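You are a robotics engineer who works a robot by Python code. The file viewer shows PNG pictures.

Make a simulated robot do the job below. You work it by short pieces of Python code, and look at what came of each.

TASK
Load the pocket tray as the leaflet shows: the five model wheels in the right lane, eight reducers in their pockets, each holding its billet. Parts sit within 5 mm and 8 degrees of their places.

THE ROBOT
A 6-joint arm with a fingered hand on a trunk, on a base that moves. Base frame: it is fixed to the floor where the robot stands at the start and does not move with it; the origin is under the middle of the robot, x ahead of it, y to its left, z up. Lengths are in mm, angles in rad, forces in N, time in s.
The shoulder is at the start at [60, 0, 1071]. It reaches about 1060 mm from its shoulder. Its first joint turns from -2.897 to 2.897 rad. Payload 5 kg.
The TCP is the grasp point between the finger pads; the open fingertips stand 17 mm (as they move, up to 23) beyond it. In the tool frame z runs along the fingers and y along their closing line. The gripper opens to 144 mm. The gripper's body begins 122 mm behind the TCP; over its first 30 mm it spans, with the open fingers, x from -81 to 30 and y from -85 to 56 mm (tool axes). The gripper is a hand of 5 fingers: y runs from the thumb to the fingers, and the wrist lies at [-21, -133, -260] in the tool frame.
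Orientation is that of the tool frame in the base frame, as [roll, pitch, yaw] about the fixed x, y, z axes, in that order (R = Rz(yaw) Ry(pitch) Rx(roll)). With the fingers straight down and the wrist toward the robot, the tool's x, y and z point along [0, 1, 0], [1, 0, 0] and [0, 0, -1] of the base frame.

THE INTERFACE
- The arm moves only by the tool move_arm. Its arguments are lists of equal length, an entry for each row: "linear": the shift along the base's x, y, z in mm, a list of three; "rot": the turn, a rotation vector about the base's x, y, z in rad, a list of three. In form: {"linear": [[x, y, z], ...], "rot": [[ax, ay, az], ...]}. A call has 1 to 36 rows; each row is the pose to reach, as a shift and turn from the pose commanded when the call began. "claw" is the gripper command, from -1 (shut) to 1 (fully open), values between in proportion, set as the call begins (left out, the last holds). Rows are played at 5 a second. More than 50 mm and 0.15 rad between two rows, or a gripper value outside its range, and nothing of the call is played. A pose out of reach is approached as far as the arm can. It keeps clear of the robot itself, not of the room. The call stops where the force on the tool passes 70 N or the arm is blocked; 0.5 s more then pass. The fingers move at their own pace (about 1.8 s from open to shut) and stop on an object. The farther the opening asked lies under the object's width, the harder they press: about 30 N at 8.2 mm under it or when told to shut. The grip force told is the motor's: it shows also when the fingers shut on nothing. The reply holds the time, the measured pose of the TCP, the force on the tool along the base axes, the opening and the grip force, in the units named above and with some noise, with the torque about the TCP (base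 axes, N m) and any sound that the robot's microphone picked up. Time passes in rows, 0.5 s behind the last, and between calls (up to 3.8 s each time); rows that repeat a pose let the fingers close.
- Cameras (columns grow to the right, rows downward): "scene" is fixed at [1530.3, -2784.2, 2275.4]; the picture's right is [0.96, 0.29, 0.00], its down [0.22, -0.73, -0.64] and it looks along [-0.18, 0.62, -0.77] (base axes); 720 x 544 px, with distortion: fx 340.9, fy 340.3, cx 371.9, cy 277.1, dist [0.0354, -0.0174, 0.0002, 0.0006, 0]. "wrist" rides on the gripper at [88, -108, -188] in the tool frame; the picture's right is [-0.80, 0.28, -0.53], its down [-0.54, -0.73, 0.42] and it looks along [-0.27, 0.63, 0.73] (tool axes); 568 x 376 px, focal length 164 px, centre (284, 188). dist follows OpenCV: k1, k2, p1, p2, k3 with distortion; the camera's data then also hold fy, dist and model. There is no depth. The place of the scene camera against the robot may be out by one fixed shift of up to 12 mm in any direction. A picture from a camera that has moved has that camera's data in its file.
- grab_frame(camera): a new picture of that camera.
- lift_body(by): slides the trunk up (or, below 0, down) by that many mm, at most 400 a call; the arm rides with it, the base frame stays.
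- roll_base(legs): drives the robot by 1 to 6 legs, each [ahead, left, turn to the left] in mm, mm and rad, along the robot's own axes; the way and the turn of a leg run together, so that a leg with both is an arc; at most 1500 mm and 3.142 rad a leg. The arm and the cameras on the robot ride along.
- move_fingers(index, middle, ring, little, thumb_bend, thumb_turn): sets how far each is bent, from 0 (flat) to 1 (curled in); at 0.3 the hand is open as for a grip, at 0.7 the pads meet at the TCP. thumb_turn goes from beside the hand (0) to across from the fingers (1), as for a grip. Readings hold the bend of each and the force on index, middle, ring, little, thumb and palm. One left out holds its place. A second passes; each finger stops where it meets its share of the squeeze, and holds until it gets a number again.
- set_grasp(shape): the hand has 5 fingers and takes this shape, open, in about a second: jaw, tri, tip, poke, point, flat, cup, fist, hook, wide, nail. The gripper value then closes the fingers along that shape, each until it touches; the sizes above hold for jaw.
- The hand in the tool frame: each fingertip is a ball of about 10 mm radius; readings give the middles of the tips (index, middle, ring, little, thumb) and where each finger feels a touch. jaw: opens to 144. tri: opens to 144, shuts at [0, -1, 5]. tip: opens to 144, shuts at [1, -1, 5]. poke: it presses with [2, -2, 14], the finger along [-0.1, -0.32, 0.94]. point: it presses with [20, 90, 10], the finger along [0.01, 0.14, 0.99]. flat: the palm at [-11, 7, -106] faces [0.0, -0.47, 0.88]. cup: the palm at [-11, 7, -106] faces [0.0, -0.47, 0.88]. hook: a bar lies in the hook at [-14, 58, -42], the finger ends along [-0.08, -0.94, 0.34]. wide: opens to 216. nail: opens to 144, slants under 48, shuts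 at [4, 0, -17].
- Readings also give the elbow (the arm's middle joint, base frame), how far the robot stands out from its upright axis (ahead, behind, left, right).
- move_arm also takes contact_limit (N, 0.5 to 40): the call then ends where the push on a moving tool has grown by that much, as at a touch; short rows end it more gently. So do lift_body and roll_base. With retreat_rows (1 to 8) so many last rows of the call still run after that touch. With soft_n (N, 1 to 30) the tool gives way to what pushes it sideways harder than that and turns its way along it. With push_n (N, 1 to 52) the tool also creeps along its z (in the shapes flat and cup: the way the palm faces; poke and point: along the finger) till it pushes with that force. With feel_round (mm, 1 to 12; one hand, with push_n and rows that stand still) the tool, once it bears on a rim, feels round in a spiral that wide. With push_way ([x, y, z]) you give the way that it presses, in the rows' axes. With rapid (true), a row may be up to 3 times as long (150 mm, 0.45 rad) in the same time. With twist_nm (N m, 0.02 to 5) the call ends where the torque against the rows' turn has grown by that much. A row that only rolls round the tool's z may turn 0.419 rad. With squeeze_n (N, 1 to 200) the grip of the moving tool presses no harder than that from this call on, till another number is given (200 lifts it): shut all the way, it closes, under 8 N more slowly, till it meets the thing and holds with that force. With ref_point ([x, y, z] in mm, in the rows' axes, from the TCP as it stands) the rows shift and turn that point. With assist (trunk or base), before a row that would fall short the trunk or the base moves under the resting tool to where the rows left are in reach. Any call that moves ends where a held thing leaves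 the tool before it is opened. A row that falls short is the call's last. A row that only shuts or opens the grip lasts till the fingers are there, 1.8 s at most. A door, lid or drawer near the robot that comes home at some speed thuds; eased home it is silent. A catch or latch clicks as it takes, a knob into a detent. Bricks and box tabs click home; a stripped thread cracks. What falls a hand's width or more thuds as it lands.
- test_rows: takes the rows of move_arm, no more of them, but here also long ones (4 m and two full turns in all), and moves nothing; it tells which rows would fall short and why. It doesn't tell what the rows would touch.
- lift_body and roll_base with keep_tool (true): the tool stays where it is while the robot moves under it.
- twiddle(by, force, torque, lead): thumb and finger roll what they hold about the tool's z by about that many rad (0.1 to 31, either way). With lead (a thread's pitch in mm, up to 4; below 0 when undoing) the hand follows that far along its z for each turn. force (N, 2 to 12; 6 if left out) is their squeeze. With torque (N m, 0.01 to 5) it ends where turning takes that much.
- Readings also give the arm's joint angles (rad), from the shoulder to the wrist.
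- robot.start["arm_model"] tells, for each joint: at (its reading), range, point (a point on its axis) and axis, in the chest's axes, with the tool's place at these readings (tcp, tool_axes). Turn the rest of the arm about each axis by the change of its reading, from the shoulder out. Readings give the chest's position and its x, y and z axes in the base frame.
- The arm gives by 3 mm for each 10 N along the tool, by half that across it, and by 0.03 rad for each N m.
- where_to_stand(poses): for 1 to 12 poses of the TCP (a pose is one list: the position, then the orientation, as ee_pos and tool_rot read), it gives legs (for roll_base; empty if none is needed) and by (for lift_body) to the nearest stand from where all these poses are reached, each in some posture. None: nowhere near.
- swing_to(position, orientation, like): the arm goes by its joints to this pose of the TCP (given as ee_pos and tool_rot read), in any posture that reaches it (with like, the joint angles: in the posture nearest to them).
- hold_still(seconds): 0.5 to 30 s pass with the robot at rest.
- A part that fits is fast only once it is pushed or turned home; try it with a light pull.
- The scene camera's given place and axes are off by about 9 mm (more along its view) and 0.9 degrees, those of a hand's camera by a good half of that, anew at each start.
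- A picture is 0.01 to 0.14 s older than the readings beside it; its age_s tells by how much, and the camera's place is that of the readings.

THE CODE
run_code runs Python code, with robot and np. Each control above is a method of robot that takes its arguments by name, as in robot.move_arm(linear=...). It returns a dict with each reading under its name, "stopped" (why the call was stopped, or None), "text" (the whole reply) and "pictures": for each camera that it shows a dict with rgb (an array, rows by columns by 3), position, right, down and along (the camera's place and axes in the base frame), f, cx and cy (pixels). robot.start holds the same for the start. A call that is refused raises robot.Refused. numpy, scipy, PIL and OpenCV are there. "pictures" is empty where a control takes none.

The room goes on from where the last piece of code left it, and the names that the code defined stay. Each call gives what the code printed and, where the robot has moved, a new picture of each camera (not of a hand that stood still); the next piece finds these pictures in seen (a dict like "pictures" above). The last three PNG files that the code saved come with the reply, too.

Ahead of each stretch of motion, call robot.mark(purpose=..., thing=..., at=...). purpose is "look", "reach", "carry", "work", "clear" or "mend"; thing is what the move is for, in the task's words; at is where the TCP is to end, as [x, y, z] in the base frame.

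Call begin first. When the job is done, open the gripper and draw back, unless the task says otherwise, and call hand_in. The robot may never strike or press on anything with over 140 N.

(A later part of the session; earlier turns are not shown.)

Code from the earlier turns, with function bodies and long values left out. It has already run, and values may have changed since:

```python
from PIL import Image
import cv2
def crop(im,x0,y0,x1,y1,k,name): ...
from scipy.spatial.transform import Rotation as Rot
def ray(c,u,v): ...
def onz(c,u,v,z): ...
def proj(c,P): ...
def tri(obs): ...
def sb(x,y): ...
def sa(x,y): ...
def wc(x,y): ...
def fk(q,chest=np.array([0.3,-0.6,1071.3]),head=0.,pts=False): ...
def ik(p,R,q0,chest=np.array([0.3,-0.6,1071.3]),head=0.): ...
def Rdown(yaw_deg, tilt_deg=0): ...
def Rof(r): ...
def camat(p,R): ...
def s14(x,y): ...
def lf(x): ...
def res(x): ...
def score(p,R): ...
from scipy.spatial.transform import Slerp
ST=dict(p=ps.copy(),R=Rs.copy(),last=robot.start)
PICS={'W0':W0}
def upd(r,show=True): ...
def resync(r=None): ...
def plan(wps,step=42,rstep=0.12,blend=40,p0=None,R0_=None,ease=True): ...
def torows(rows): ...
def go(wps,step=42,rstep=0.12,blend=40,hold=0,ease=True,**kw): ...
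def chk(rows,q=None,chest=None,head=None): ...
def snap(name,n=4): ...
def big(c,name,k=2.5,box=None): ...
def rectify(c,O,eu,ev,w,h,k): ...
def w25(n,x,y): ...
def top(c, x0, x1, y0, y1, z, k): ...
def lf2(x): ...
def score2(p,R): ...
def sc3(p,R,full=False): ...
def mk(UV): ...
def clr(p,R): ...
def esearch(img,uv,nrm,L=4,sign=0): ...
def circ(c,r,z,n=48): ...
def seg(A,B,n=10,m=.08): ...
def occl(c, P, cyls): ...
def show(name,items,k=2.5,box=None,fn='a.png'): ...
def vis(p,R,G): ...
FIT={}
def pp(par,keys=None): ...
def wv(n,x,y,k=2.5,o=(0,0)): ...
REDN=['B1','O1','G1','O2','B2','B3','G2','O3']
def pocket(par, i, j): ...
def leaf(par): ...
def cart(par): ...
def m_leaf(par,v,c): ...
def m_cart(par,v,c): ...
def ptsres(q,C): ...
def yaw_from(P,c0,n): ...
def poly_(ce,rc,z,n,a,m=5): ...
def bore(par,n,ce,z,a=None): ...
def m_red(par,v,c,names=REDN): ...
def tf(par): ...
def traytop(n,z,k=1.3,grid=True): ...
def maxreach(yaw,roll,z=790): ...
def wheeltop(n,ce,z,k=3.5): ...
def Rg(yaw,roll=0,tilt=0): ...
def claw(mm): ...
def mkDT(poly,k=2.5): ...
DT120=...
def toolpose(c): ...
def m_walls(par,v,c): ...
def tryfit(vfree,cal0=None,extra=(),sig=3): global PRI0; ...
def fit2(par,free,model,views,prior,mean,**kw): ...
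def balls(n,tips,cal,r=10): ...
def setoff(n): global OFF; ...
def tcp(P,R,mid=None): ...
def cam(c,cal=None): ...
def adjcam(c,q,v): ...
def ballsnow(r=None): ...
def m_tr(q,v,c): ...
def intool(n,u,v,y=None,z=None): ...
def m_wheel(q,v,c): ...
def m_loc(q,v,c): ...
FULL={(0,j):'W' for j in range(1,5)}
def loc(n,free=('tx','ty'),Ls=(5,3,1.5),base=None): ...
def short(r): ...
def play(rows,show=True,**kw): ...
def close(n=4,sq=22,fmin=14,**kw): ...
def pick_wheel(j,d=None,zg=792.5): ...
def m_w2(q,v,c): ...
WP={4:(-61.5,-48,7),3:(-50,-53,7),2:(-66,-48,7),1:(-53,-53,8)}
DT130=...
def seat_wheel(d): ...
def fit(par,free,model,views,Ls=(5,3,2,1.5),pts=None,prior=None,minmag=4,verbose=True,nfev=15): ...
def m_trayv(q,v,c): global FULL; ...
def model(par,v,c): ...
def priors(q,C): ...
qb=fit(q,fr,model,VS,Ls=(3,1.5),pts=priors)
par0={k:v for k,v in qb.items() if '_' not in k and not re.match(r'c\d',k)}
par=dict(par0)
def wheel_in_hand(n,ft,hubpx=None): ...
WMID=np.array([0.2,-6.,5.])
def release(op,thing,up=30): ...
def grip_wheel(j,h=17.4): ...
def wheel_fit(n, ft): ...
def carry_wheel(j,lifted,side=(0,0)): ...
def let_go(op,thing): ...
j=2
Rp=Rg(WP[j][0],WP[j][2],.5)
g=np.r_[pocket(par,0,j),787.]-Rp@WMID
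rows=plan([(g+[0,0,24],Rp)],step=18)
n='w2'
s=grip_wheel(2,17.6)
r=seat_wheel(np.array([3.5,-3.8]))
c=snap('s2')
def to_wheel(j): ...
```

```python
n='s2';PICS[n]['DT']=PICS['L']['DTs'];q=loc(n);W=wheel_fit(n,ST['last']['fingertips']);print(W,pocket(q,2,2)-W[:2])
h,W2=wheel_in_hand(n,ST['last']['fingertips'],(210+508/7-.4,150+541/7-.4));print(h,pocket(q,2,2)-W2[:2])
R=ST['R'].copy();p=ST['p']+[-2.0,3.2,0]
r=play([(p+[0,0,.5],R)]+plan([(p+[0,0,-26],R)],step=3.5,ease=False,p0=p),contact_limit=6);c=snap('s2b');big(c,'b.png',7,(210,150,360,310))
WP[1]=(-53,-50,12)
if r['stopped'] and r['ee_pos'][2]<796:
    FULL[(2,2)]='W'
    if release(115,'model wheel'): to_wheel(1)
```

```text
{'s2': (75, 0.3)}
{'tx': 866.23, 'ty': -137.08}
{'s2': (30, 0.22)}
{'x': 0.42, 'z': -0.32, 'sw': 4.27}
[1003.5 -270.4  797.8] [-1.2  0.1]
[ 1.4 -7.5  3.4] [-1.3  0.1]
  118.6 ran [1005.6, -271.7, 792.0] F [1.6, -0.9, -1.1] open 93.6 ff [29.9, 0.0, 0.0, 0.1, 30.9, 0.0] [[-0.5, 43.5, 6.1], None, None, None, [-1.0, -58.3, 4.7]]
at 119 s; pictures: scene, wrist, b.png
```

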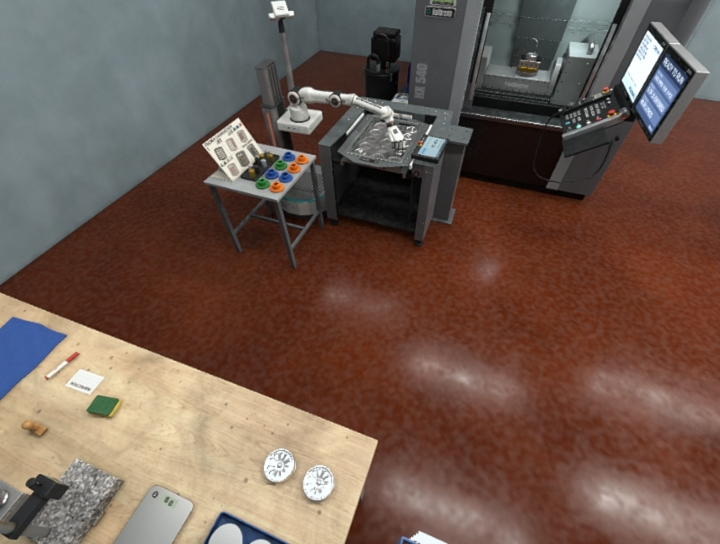

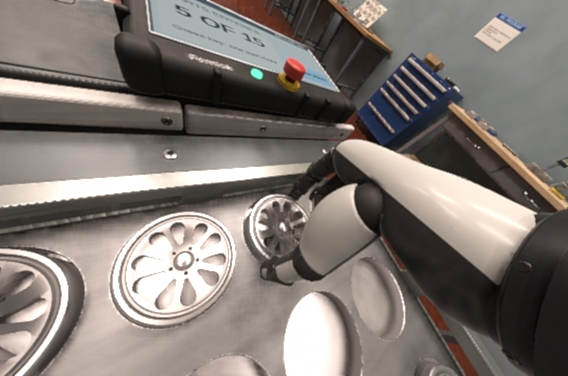

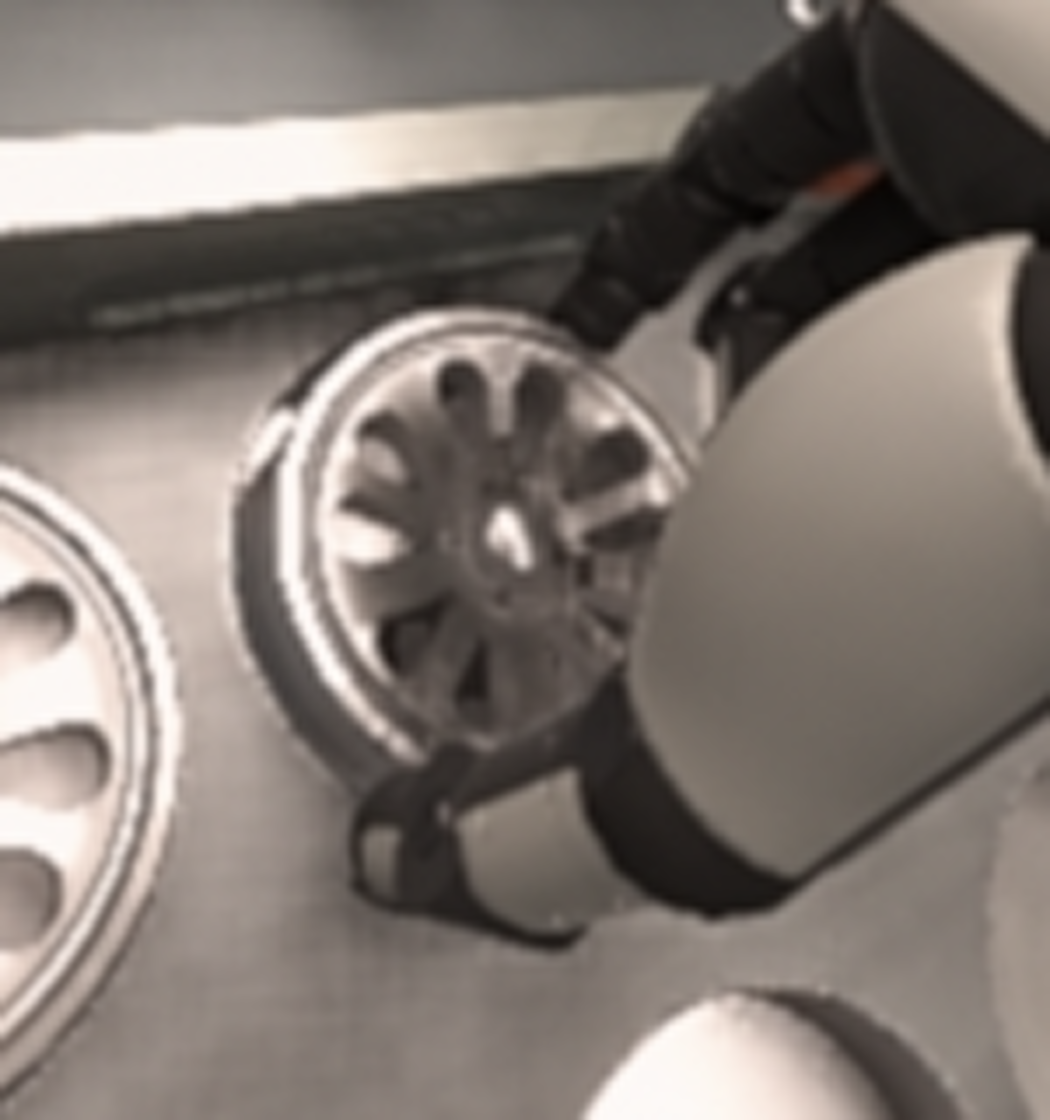

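```python
FULL[(2,2)]='W'
if release(115,'model wheel'): to_wheel(1)
```

```text
121.3 ran [1004.9, -274.5, 791.7] F [-0.4, -0.3, 0.4] open 117.8 ff [0.1, 0.1, 0.1, 0.0, 0.0, 0.0] 
[-0.5, 68.2, 6.3] [0.2, -68.6, 3.5]
  122.5 ran [1002.6, -269.8, 813.8] F [-0.3, -0.4, 0.4] open 117.8 ff [0.1, 0.0, 0.0, 0.0, 0.0, 0.0] 
err 0.0 maxdq 0.27 end [ 0.3  0.5  0.   2.  -1.6  0.3  2.1] min [ 0.   0.5  0.   0.6 -1.6  0.3  0.9] max [ 0.3  1.2  0.   2.  -0.8  0.9  2.1]
  125.9 ran [701.2, -378.0, 815.1] F [0.2, 0.2, -0.1] open 125.0 ff [0.0, 0.0, 0.0, 0.0, 0.1, 0.0] 
{'w1': (178, 0.43)}
{'tx': 865.56, 'ty': -139.09}
[-0.5, 71.4, 6.6] [-0.1, -72.9, 4.0]
at 126 s; pictures: scene, wrist, a.png
```

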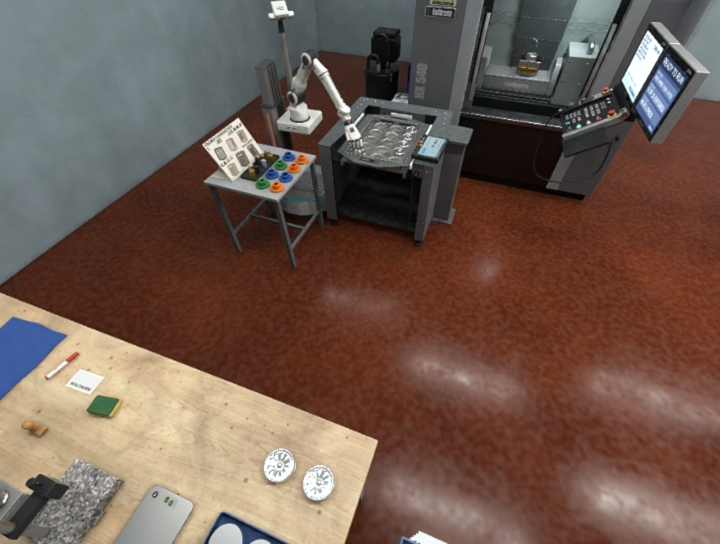

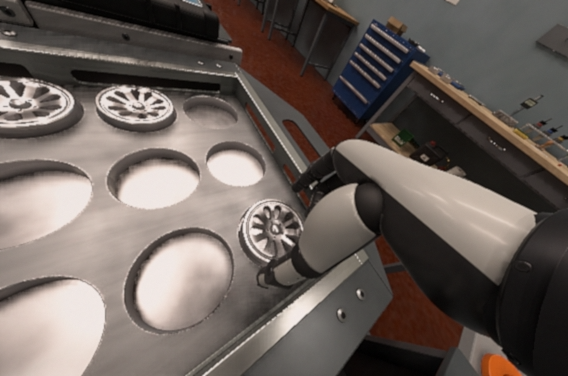

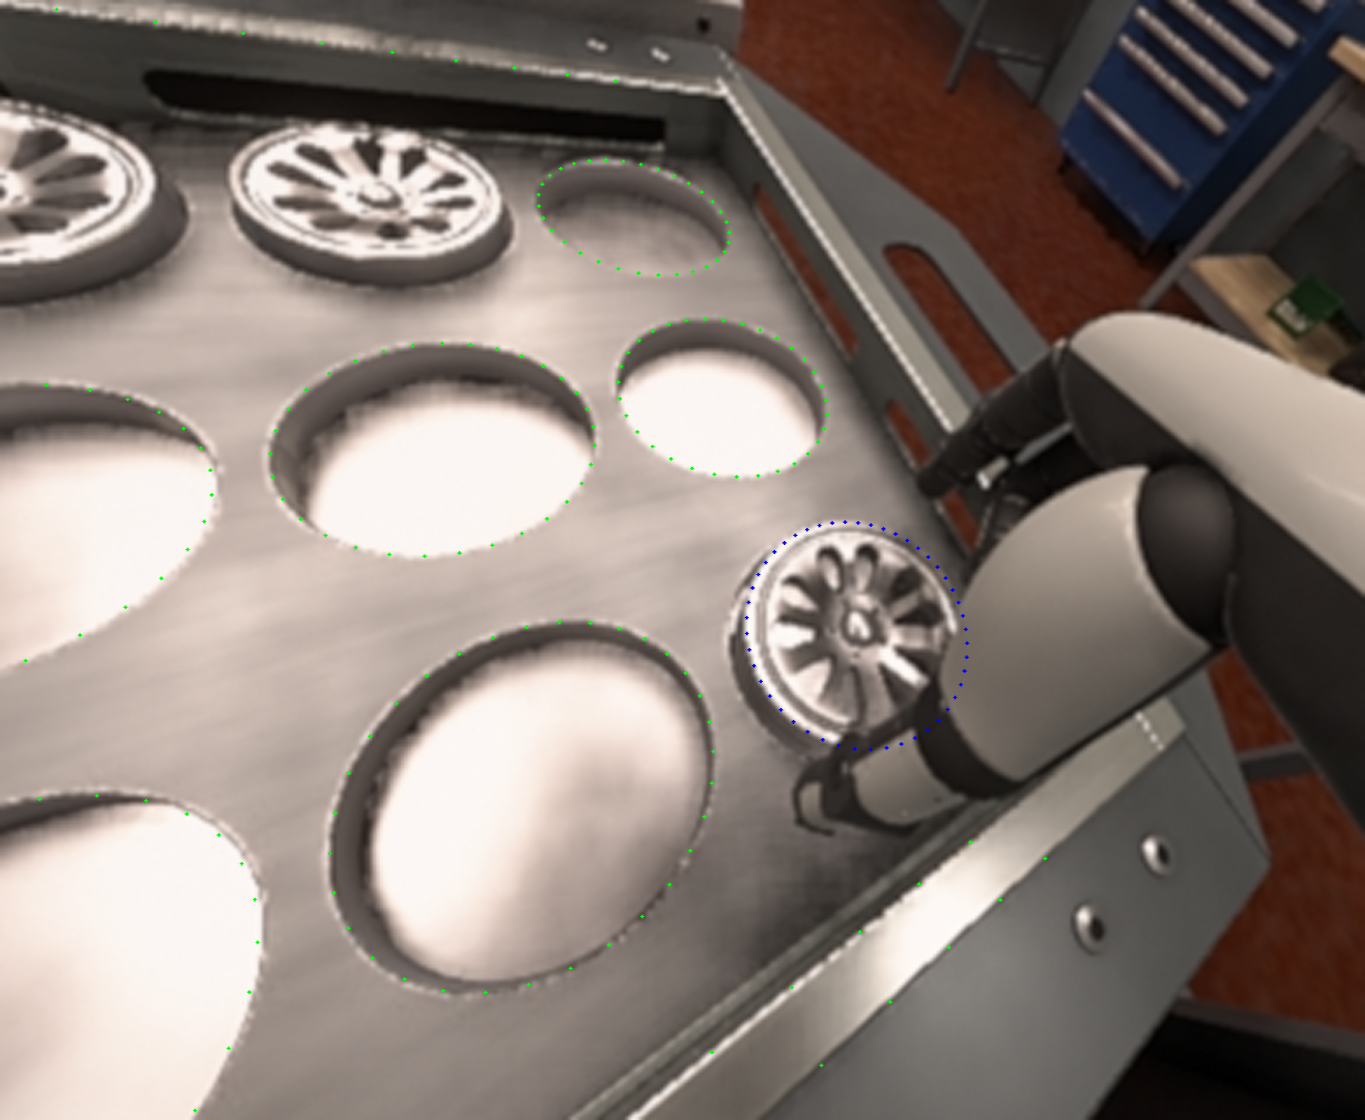

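```python
s=grip_wheel(1,18.0)
if s is not None: o=carry_wheel(1,6.5,s);print(o)
```

```text
{'w1': (178, 0.34)}
{'tx': 866.09, 'ty': -139.05, 'tz': 772.84}
{'w1': (178, 0.37)}
{'tx': 865.83, 'ty': -139.08}
d [ 6.  -1.3] -22.991707613406106
  127.5 ran [709.3, -382.8, 793.9] F [-0.6, -0.4, -0.6] open 125.0 ff [0.1, 0.0, 0.0, 0.1, 0.1, 0.1] 
[-0.5, 71.4, 6.6] [-0.1, -72.9, 4.0]
  131.2 ran [708.9, -382.8, 793.7] F [-1.1, -1.1, -0.3] open 97.8 ff [28.9, 0.1, 0.0, 0.0, 28.6, 0.0] [[1.8, 39.3, 5.9], None, None, None, [-0.5, -61.1, 4.4]]
[0.5, 45.7, 5.5] [1.4, -68.7, 5.1]
  132.5 ran [710.5, -381.1, 798.5] F [-0.3, 0.7, -6.8] open 97.9 ff [28.7, 0.1, 0.1, 0.0, 28.8, 0.1] [[0.8, 40.2, 6.1], None, None, None, [-0.9, -60.7, 4.2]]
err 0.0 maxdq 0.24 end [ 0.2  1.3  0.   0.4 -0.6  0.9  0.7] min [ 0.2  0.5  0.   0.4 -1.7  0.3  0.7] max [ 0.3  1.3  0.   2.  -0.6  0.9  2.2]
  137.6 ran [999.5, -397.4, 824.4] F [0.1, -0.7, -6.3] open 94.5 ff [27.5, 0.1, 0.0, 0.0, 27.4, 0.0] [[0.2, 40.6, 5.2], None, None, None, [-1.0, -61.5, 2.7]]
{'h1': (47, 0.27)}
{'tx': 866.48, 'ty': -136.84}
{'h1': (31, 0.17)}
{'x': 0.26, 'z': 0.52, 'sw': 2.59}
wheel [ 991.2 -388.3  808.1] pocket [ 993.9 -393.2] [-0.1, 45.6, 5.4] [0.1, -68.8, 3.3]
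[ 2.7 -4.9]
at 138 s; pictures: scene, wrist, a.png
```

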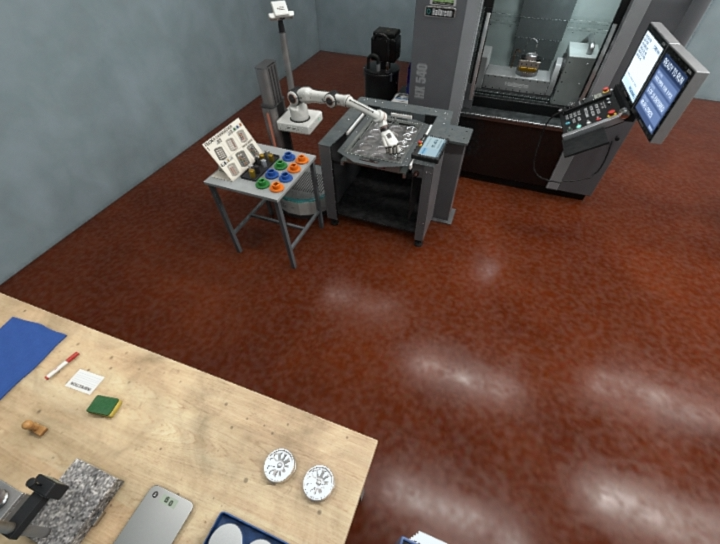

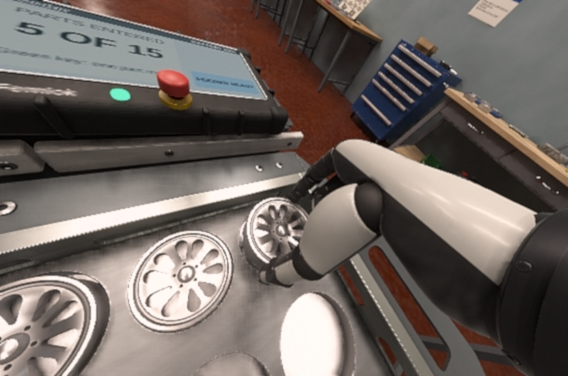

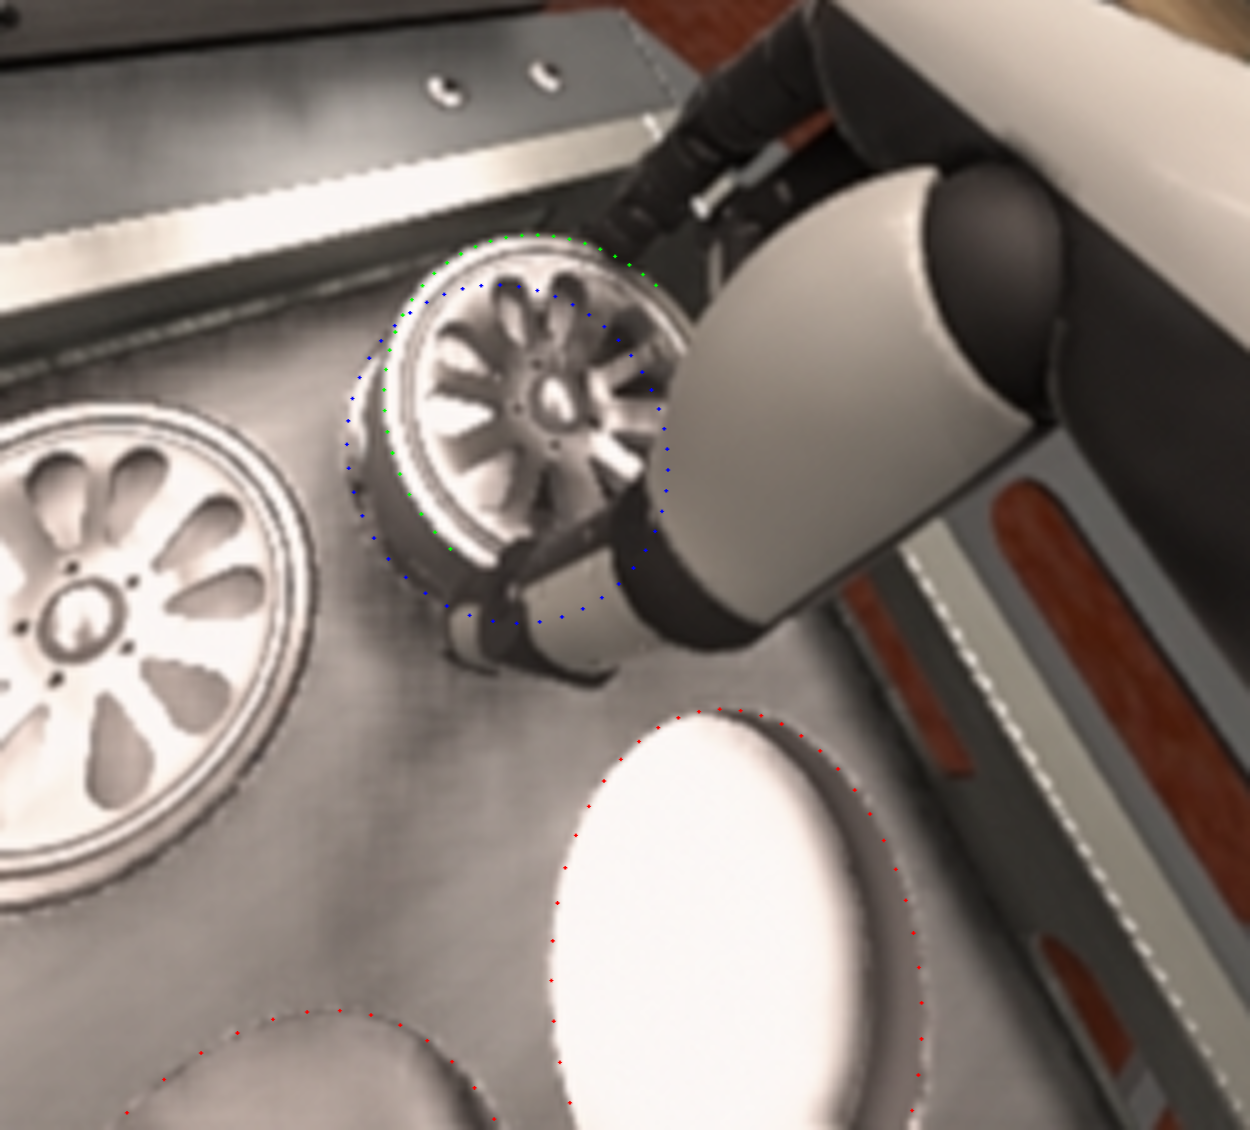

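```python
r=seat_wheel(np.array([1.9,-3.1]));c=snap('s1');big(c,'b.png',7,(210,150,360,310));print(r['ft_torque'])
```

```text
139.9 STOP [1000.6, -401.5, 794.5] F [0.8, 0.3, -5.1] open 94.6 ff [27.8, 0.1, 0.0, 0.0, 27.5, 0.0] [[-0.4, 39.9, 5.8], None, None, None, [-0.7, -61.1, 2.6]]
[-0.14, -0.12, 0.02]
at 140 s; pictures: scene, wrist, b.png
```

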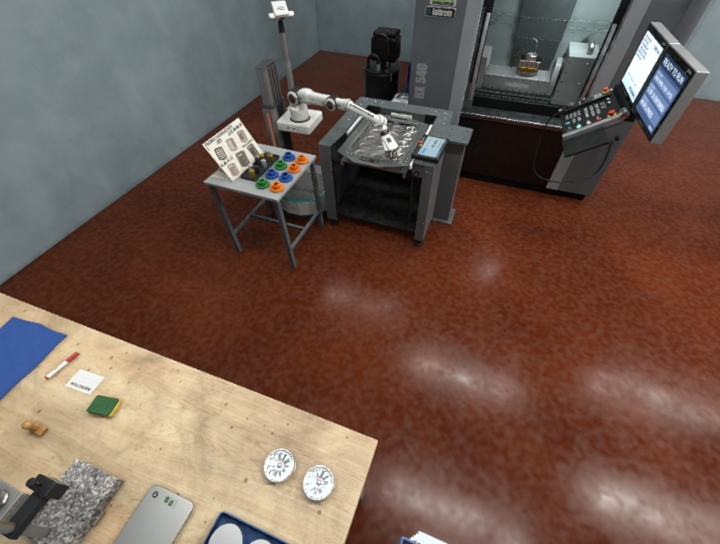

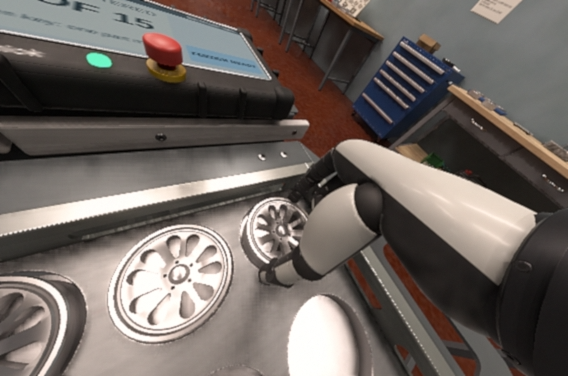

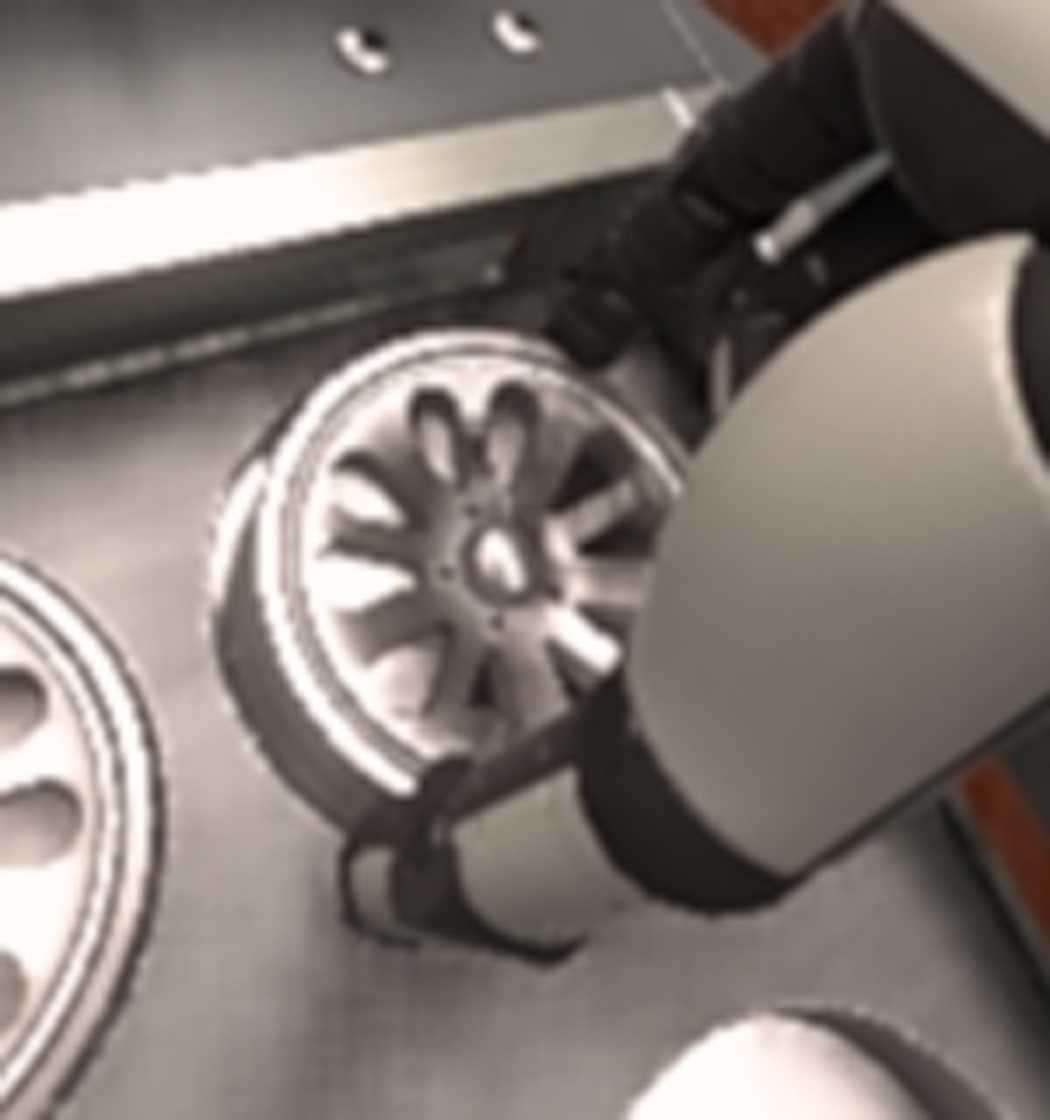

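```python
FULL[(2,1)]='W'
for v in('A','B','C','E'): PICS[v]['adj']=np.array([qb[v+'_'+a] for a in'xyzabc'])
pp(par0,[k for k in par0 if k[0] in'BOGfbrkl'])
def crp(n,box,k): return cv2.resize(PICS[n]['rgb'][box[1]:box[3],box[0]:box[2]],None,fx=k,fy=k,interpolation=cv2.INTER_CUBIC)
g=lambda im:(255*(im/255.)**.6).astype(np.uint8)
Image.fromarray(g(crp('E',(155,110,245,240),9))).save('a.png');Image.fromarray(g(crp('C',(0,150,170,360),5))).save('b.png')
```

```text
{'fr': 51.8, 'ft': 10.33, 'br': 28.43, 'bh': 40.76, 'B1x': 165.07, 'B1y': -583.96, 'O1x': 283.19, 'O1y': -592.22, 'G1x': 156.17, 'G1y': -713.85, 'O2x': 273.98, 'O2y': -722.14, 'B2x': 147.23, 'B2y': -843.49, 'B3x': 264.92, 'B3y': -851.76, 'G2x': 137.94, 'G2y': -973.68, 'O3x': 255.94, 'O3y': -981.74, 'lx': -92.91, 'ly': -1000.13, 'lz': 769.47, 'lyaw': -4.68, 'llean': 29.76, 'lw': 420.39, 'lh': 297.0, 'kx': 357.73, 'ky': -482.54, 'kyaw': -4.11, 'kw': 620.94, 'kl': 618.52, 'O1a': 20.17, 'O2a': 41.53, 'O3a': 21.46, 'G1a': -38.09, 'G2a': -48.56, 'rB': 21.1, 'rO': 22.56, 'rG': 19.65}
at 140 s; pictures: a.png, b.png
```

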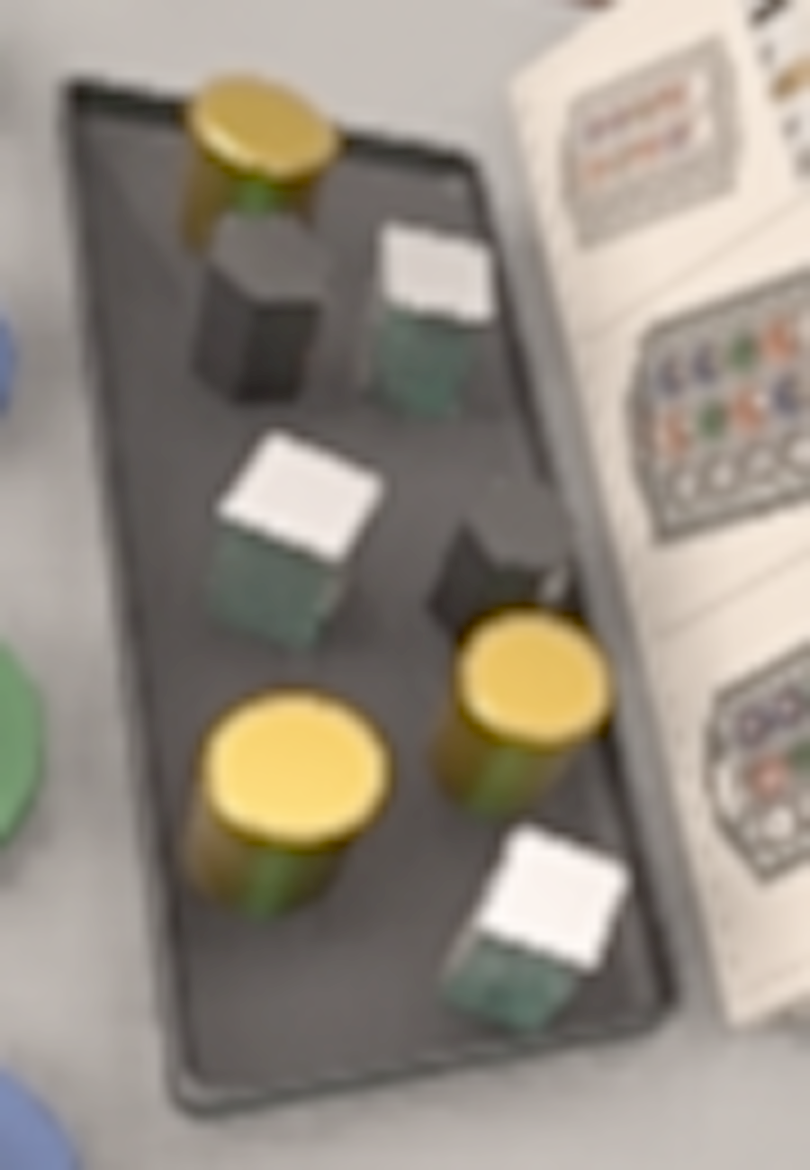

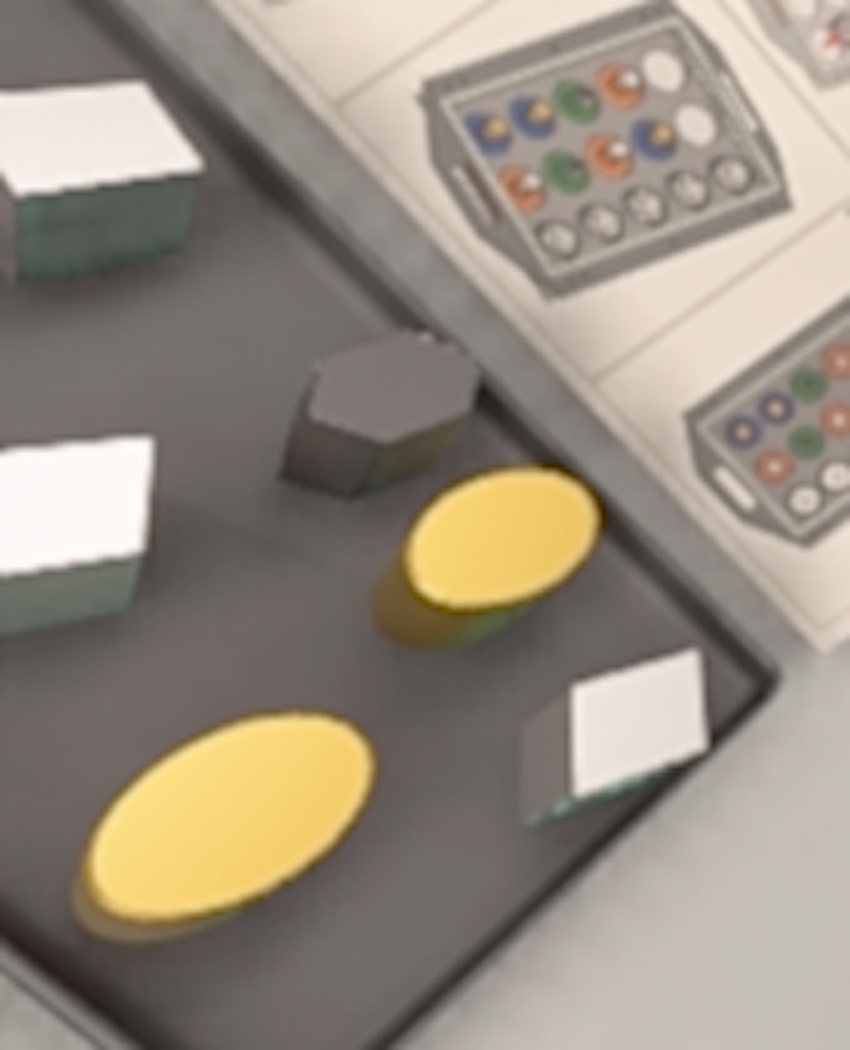

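```python
we=lambda x,y: wv('E',x,y,9,(155,110));wcc=lambda x,y: wv('C',x,y,5,(0,150))
for e,c_ in(((294,767),(231,816)),((533,678),(504,539)),((552,897),(639,722)),((510,525),(396,387))): print(tri([we(*e),wcc(*c_)]))
BILL={'b1':(294,767),'b2':(533,678),'b3':(262,125),'o1':(552,897),'o2':(300,497),'o3':(436,272),'g1':(510,525),'g2':(268,255)}
BC={'o1':[(520,825),(628,873),(590,970),(476,926)],'o2':[(278,430),(385,482),(330,563),(216,510)],'o3':[(381,226),(488,241),(493,322),(382,302)]}
bp=dict(bz=828.,sb=18.5,so=20.,sg=17.)
for n,v in BILL.items(): bp[n+'x'],bp[n+'y']=onz(*we(*v),828)[:2]
for n,v in BC.items():
    P=np.array([onz(*we(*x),828) for x in v]);bp[n+'a'],r_=yaw_from(P,P.mean(0),4);print(n,r_)
P=np.array([onz(*wcc(*x),828) for x in[(423,334),(480,360),(463,418),(383,444),(308,418),(330,358)]]);bp['g1a'],r_=yaw_from(P,P.mean(0),6);print(r_)
P=np.array([onz(*we(*x),828) for x in[(208,258),(248,295),(318,298)]]);bp['g2a'],r_=yaw_from(P,np.array([bp['g2x'],bp['g2y']]),6);print(r_)
def btop(q,n,z=None):
    ce=(q[n+'x'],q[n+'y']);z=q['bz'] if z is None else z
    return circ(ce,q['sb'],z,24) if n[0]=='b' else poly_(ce,q['so'],z,4,q[n+'a'],6) if n[0]=='o' else poly_(ce,q['sg'],z,6,q[n+'a'],4)
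def m_bil(q,v,c): return [btop(q,n)+(True,1.) for n in BILL if n+'x' in q]
bp=fit(bp,list(bp),m_bil,['C','E'],Ls=(2,1.5,1),minmag=2.5);pp(bp)
im=show('E',[(FIT['uv']['E'],(255,0,0))],9,(155,110,245,240),None);Image.fromarray(g(im)).save('a.png')
CH=np.array([48,-181,1071.])
for n in REDN:
    o=[]
    for yaw in(-80,-95,-110,-125,-140):
        q,e=ik(np.array([par0[n+'x'],par0[n+'y'],796]),Rg(yaw),[1.4,.5,0,1.8,-1.2,.5,1.6],CH);o.append((yaw,round(float(q[3]),1),round(float(q[4]),1),round(float(q[5]),2),round(float(q[6]),1),round(e)))
    print(n,o)
for i in(0,1):
  for j in(1,4):
    o=[]
    for yaw in(5,-10,-25,-40,-55):
        q,e=ik(np.r_[pocket(par,i,j),792],Rg(yaw),[0,.5,0,1.8,-1.2,.5,1.6],CH);o.append((yaw,round(float(q[3]),1),round(float(q[4]),1),round(float(q[5]),2),round(float(q[6]),1),round(e)))
    print(i,j,o)
```

```text
(array([  59.8, -665.7,  821.5]), [0.6, 0.6])
(array([  -7.1, -685.6,  822. ]), [0.1, 0.1])
(array([   5.5, -616.8,  822.6]), [0.1, 0.1])
(array([ -17.5, -742.6,  817.5]), [1.6, 1.6])
o1 22.185373488342186
o2 22.722487393989695
o3 23.65051360256886
17.435084033260022
17.84025163755649
{'C': (125, 0.13), 'E': (190, 0.24)}
{'bz': 820.68, 'sb': 19.71, 'so': 21.61, 'sg': 18.16, 'b1x': 58.67, 'b1y': -665.77, 'b2x': -8.66, 'b2y': -686.24, 'b3x': 24.37, 'b3y': -897.71, 'o1x': 4.17, 'o1y': -617.22, 'o2x': 40.9, 'o2y': -752.28, 'o3x': -15.73, 'o3y': -841.29, 'g1x': -18.93, 'g1y': -741.78, 'g2x': 32.16, 'g2y': -841.03, 'o1a': 10.65, 'o2a': 12.51, 'o3a': 35.03, 'g1a': -9.48, 'g2a': 5.99}
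B1 [(-80, 2.6, -0.4, -0.22, 0.4, 16), (-95, 2.6, -2.4, 0.25, 2.5, 19), (-110, 2.6, -1.9, 0.45, 2.2, 11), (-125, 2.5, -1.7, 0.62, 2.2, 0), (-140, 2.5, -1.4, 0.78, 2.2, 0)]
O1 [(-80, 2.5, -2.5, 0.29, 2.6, 0), (-95, 2.5, -1.9, 0.43, 2.3, 0), (-110, 2.4, -1.6, 0.61, 2.1, 0), (-125, 2.3, -1.4, 0.79, 2.1, 0), (-140, 2.2, -1.2, 0.96, 2.1, 0)]
G1 [(-80, 2.2, -0.7, -0.16, 0.7, 0), (-95, 2.3, -2.4, 0.18, 2.4, 0), (-110, 2.2, -1.8, 0.36, 2.0, 0), (-125, 2.2, -1.5, 0.57, 1.9, 0), (-140, 2.1, -1.3, 0.77, 1.9, 0)]
O2 [(-80, 2.2, -2.4, 0.11, 2.4, 0), (-95, 2.1, -1.7, 0.31, 1.9, 0), (-110, 2.1, -1.5, 0.53, 1.9, 0), (-125, 2.0, -1.3, 0.74, 1.9, 0), (-140, 1.9, -1.2, 0.95, 1.9, 0)]
B2 [(-80, 1.8, -2.2, -0.16, 2.1, 0), (-95, 1.8, -0.9, 0.13, 1.0, 0), (-110, 1.8, -1.2, 0.35, 1.4, 0), (-125, 1.8, -1.2, 0.59, 1.5, 0), (-140, 1.7, -1.2, 0.83, 1.6, 0)]
B3 [(-80, 1.7, -0.2, 0.13, 0.2, 0), (-95, 1.7, -1.1, 0.29, 1.2, 0), (-110, 1.7, -1.2, 0.53, 1.4, 0), (-125, 1.6, -1.2, 0.77, 1.5, 0), (-140, 1.5, -1.1, 1.01, 1.6, 0)]
G2 [(-80, 1.3, -2.7, -0.41, 2.8, 0), (-95, 1.3, -0.3, 0.37, 0.2, 0), (-110, 1.3, -0.8, 0.51, 0.8, 0), (-125, 1.2, -0.9, 0.74, 1.1, 0), (-140, 1.1, -1.0, 1.0, 1.2, 0)]
O3 [(-80, 1.2, -0.1, 0.42, -0.2, 0), (-95, 1.2, -0.6, 0.48, 0.5, 0), (-110, 1.1, -0.8, 0.68, 0.9, 0), (-125, 1.0, -1.0, 0.93, 1.1, 0), (-140, 0.8, -1.0, 1.23, 1.2, 0)]
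0 1 [(5, 1.9, -1.8, -0.38, 1.6, 0), (-10, 1.9, -1.7, -0.15, 1.6, 0), (-25, 2.0, -1.6, 0.08, 1.6, 0), (-40, 2.0, -1.5, 0.31, 1.7, 0), (-55, 1.9, -1.3, 0.54, 1.7, 0)]
0 4 [(5, 1.9, -1.3, 0.14, 1.4, 0), (-10, 1.9, -1.3, 0.38, 1.6, 0), (-25, 1.8, -1.3, 0.61, 1.6, 0), (-40, 1.7, -1.2, 0.84, 1.7, 0), (-55, 1.6, -1.1, 1.08, 1.7, 0)]
1 1 [(5, 1.3, -2.3, -0.5, 2.2, 0), (-10, 1.4, -2.7, -0.32, 2.8, 0), (-25, 1.4, -0.5, 0.31, 0.4, 0), (-40, 1.4, -0.9, 0.49, 1.0, 0), (-55, 1.3, -1.0, 0.72, 1.2, 0)]
1 4 [(5, 1.3, -0.3, 0.34, 0.3, 0), (-10, 1.3, -0.8, 0.49, 0.9, 0), (-25, 1.2, -1.0, 0.71, 1.1, 0), (-40, 1.1, -1.0, 0.98, 1.3, 0), (-55, 0.9, -1.1, 1.27, 1.3, 0)]
at 140 s; pictures: a.png
```

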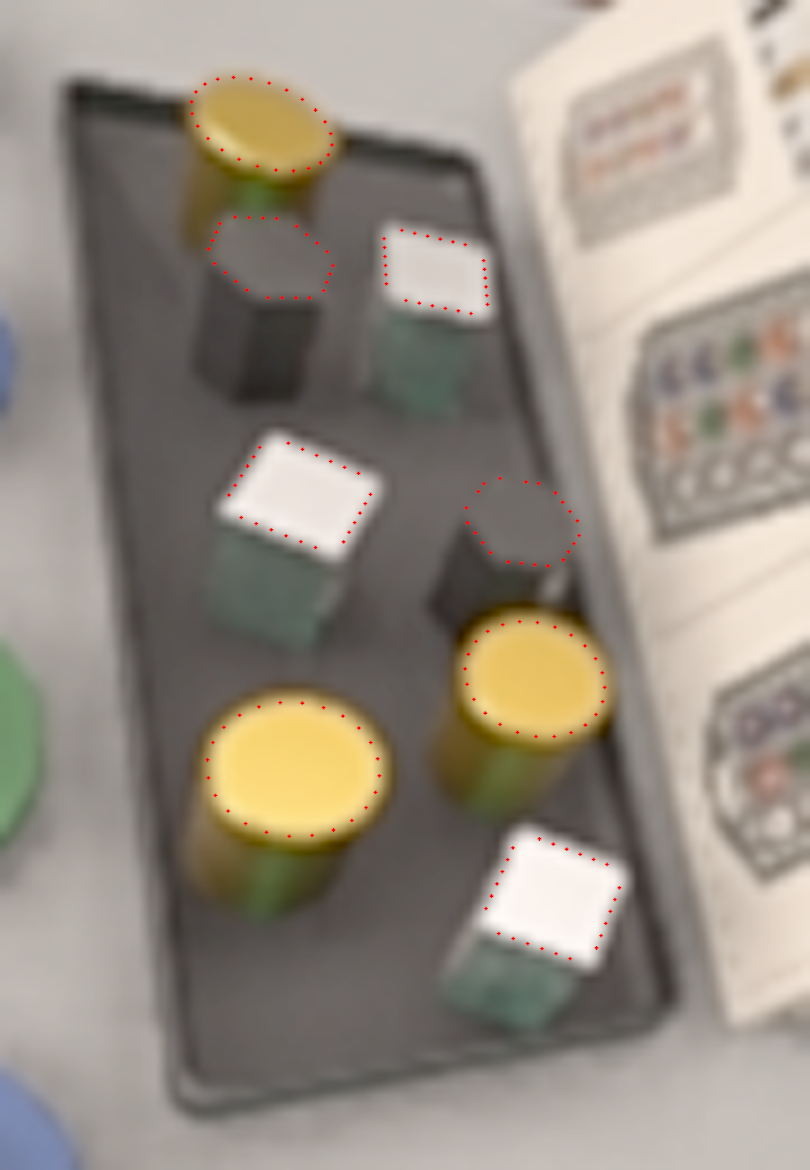

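```python
RP={n:np.array([par0[n+'x'],par0[n+'y']]) for n in REDN}
RMID=np.array([0.3,0,5.])
JOB=[('B1',(0,1),-130,-52),('O2',(1,1),-125,None),('B2',(0,2),-120,-45),('G2',(1,2),-112,None),('G1',(0,3),-115,None),('O3',(1,3),-122,None),('O1',(0,4),-132,None),('B3',(1,4),-110,-25)]
def arc(a,b,z,k=.5):
    # a waypoint between a and b, pushed out to keep the distance from the shoulder
    S=np.array([108,-181.]);ra,rb=np.linalg.norm(a[:2]-S),np.linalg.norm(b[:2]-S);m=a[:2]*(1-k)+b[:2]*k-S
    r=max(np.linalg.norm(m),min(520,ra*(1-k)+rb*k));return np.r_[S+m/np.linalg.norm(m)*r,z]
def mixR(A,B,k): return Slerp([0,1],Rot.from_matrix([A,B]))(k).as_matrix()
def transfer(p0,R0_,p1,R1,z=905,step=46):
    u=(p1-p0)*[1,1,0];u/=np.linalg.norm(u)
    a=np.r_[(p0+u*35)[:2],z-12];b=np.r_[(p1-u*35)[:2],z-12]
    return plan([(a,mixR(R0_,R1,.06)),(arc(p0,p1,z+6),mixR(R0_,R1,.5)),(b,mixR(R0_,R1,.96)),(p1,R1)],step=step,rstep=.13,blend=38,p0=p0,R0_=R0_)
p=ST['p'].copy();R=ST['R'].copy();s=-R[:,1];s[2]=0
rel=[(p,R),(p+3*s,R),(p+7*s+[0,0,1],R),(p+9*s+[0,0,4],R),(p+9*s+[0,0,14],R),(p+9*s+[0,0,30],R)]
n,pk,y0,y1=JOB[0];Rp=Rg(y0);g=np.r_[RP[n],790.]-Rp@RMID
rows=transfer(rel[-1][0],R,g+[0,0,42],Rp);q=chk(rel);chk(rows,q);print(len(rows),np.array([x[0] for x in rows]).round())
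t=robot.test_rows(**torows(rel[-1:]+rows));print(t['text'])
```

```text
err 0.0 maxdq 0.06 end [ 0.2  1.3  0.   0.5 -0.6  0.8  0.7] min [ 0.2  1.3  0.   0.4 -0.6  0.8  0.7] max [ 0.2  1.4  0.   0.5 -0.6  0.9  0.8]
err 0.0 maxdq 0.23 end [ 1.2  0.1  0.   2.5 -1.4  0.7  2. ] min [ 0.2 -0.1  0.   0.6 -1.4  0.7  0.8] max [ 1.2  1.2  0.   2.5 -0.6  0.9  2. ]
21 [[ 985. -397.  845.]
 [ 960. -403.  882.]
 [ 918. -412.  895.]
 [ 873. -422.  897.]
 [ 829. -432.  899.]
 [ 785. -443.  901.]
 [ 740. -453.  903.]
 [ 696. -463.  906.]
 [ 651. -473.  908.]
 [ 607. -483.  910.]
 [ 562. -493.  910.]
 [ 518. -503.  908.]
 [ 473. -513.  906.]
 [ 429. -524.  904.]
 [ 385. -534.  902.]
 [ 340. -544.  900.]
 [ 296. -554.  898.]
 [ 251. -564.  895.]
 [ 208. -574.  888.]
 [ 177. -581.  856.]
 [ 165. -584.  837.]]
every row is in reach
fingertips at the last pose, as now bent (base frame): [[135.0, -618.0, 829.0], [157.0, -573.0, 918.0], [142.0, -556.0, 928.0], [129.0, -544.0, 935.0], [209.0, -530.0, 831.0]]
at 140 s; pictures: scene, wrist
```

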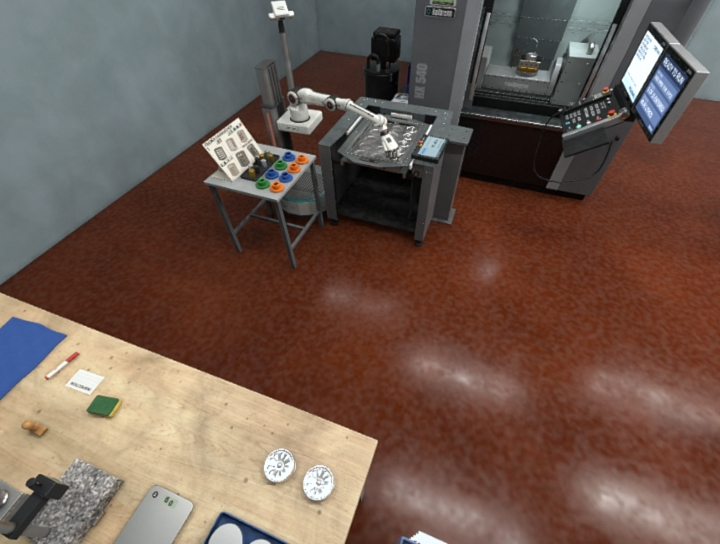

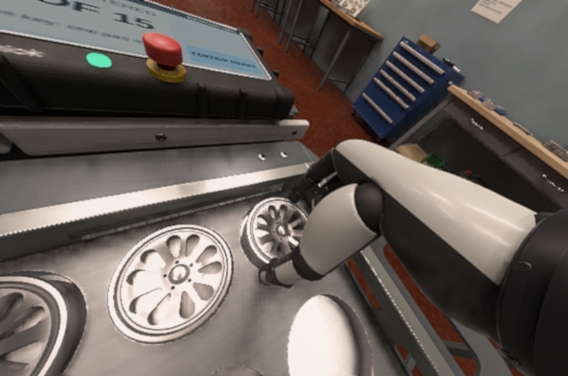

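```python
robot.mark(purpose='clear',thing='model wheel',at=rel[-1][0].tolist())
r=play(rel,claw=claw(113));print(r['fingertips'][0],r['fingertips'][4])
if not r['stopped']:
    robot.mark(purpose='reach',thing='reducer',at=g.tolist())
    r=play(rows+[rows[-1]],claw=claw(80));print(r['fingertips'][0],r['fingertips'][4]);big(snap('rB1'),'a.png')
```

```text
143.1 ran [993.1, -394.6, 822.3] F [1.3, 0.4, -0.6] open 111.1 ff [0.1, 0.1, 0.1, 0.1, 0.0, 0.1] 
[-0.7, 66.3, 5.0] [0.1, -66.5, 3.9]
  148.4 ran [164.7, -589.5, 836.1] F [-0.8, 0.5, 0.6] open 80.2 ff [0.1, 0.1, 0.0, 0.0, 0.0, 0.1] 
[-0.8, 49.7, 5.2] [0.1, -51.4, 3.7]
at 148 s; pictures: scene, wrist, a.png
```

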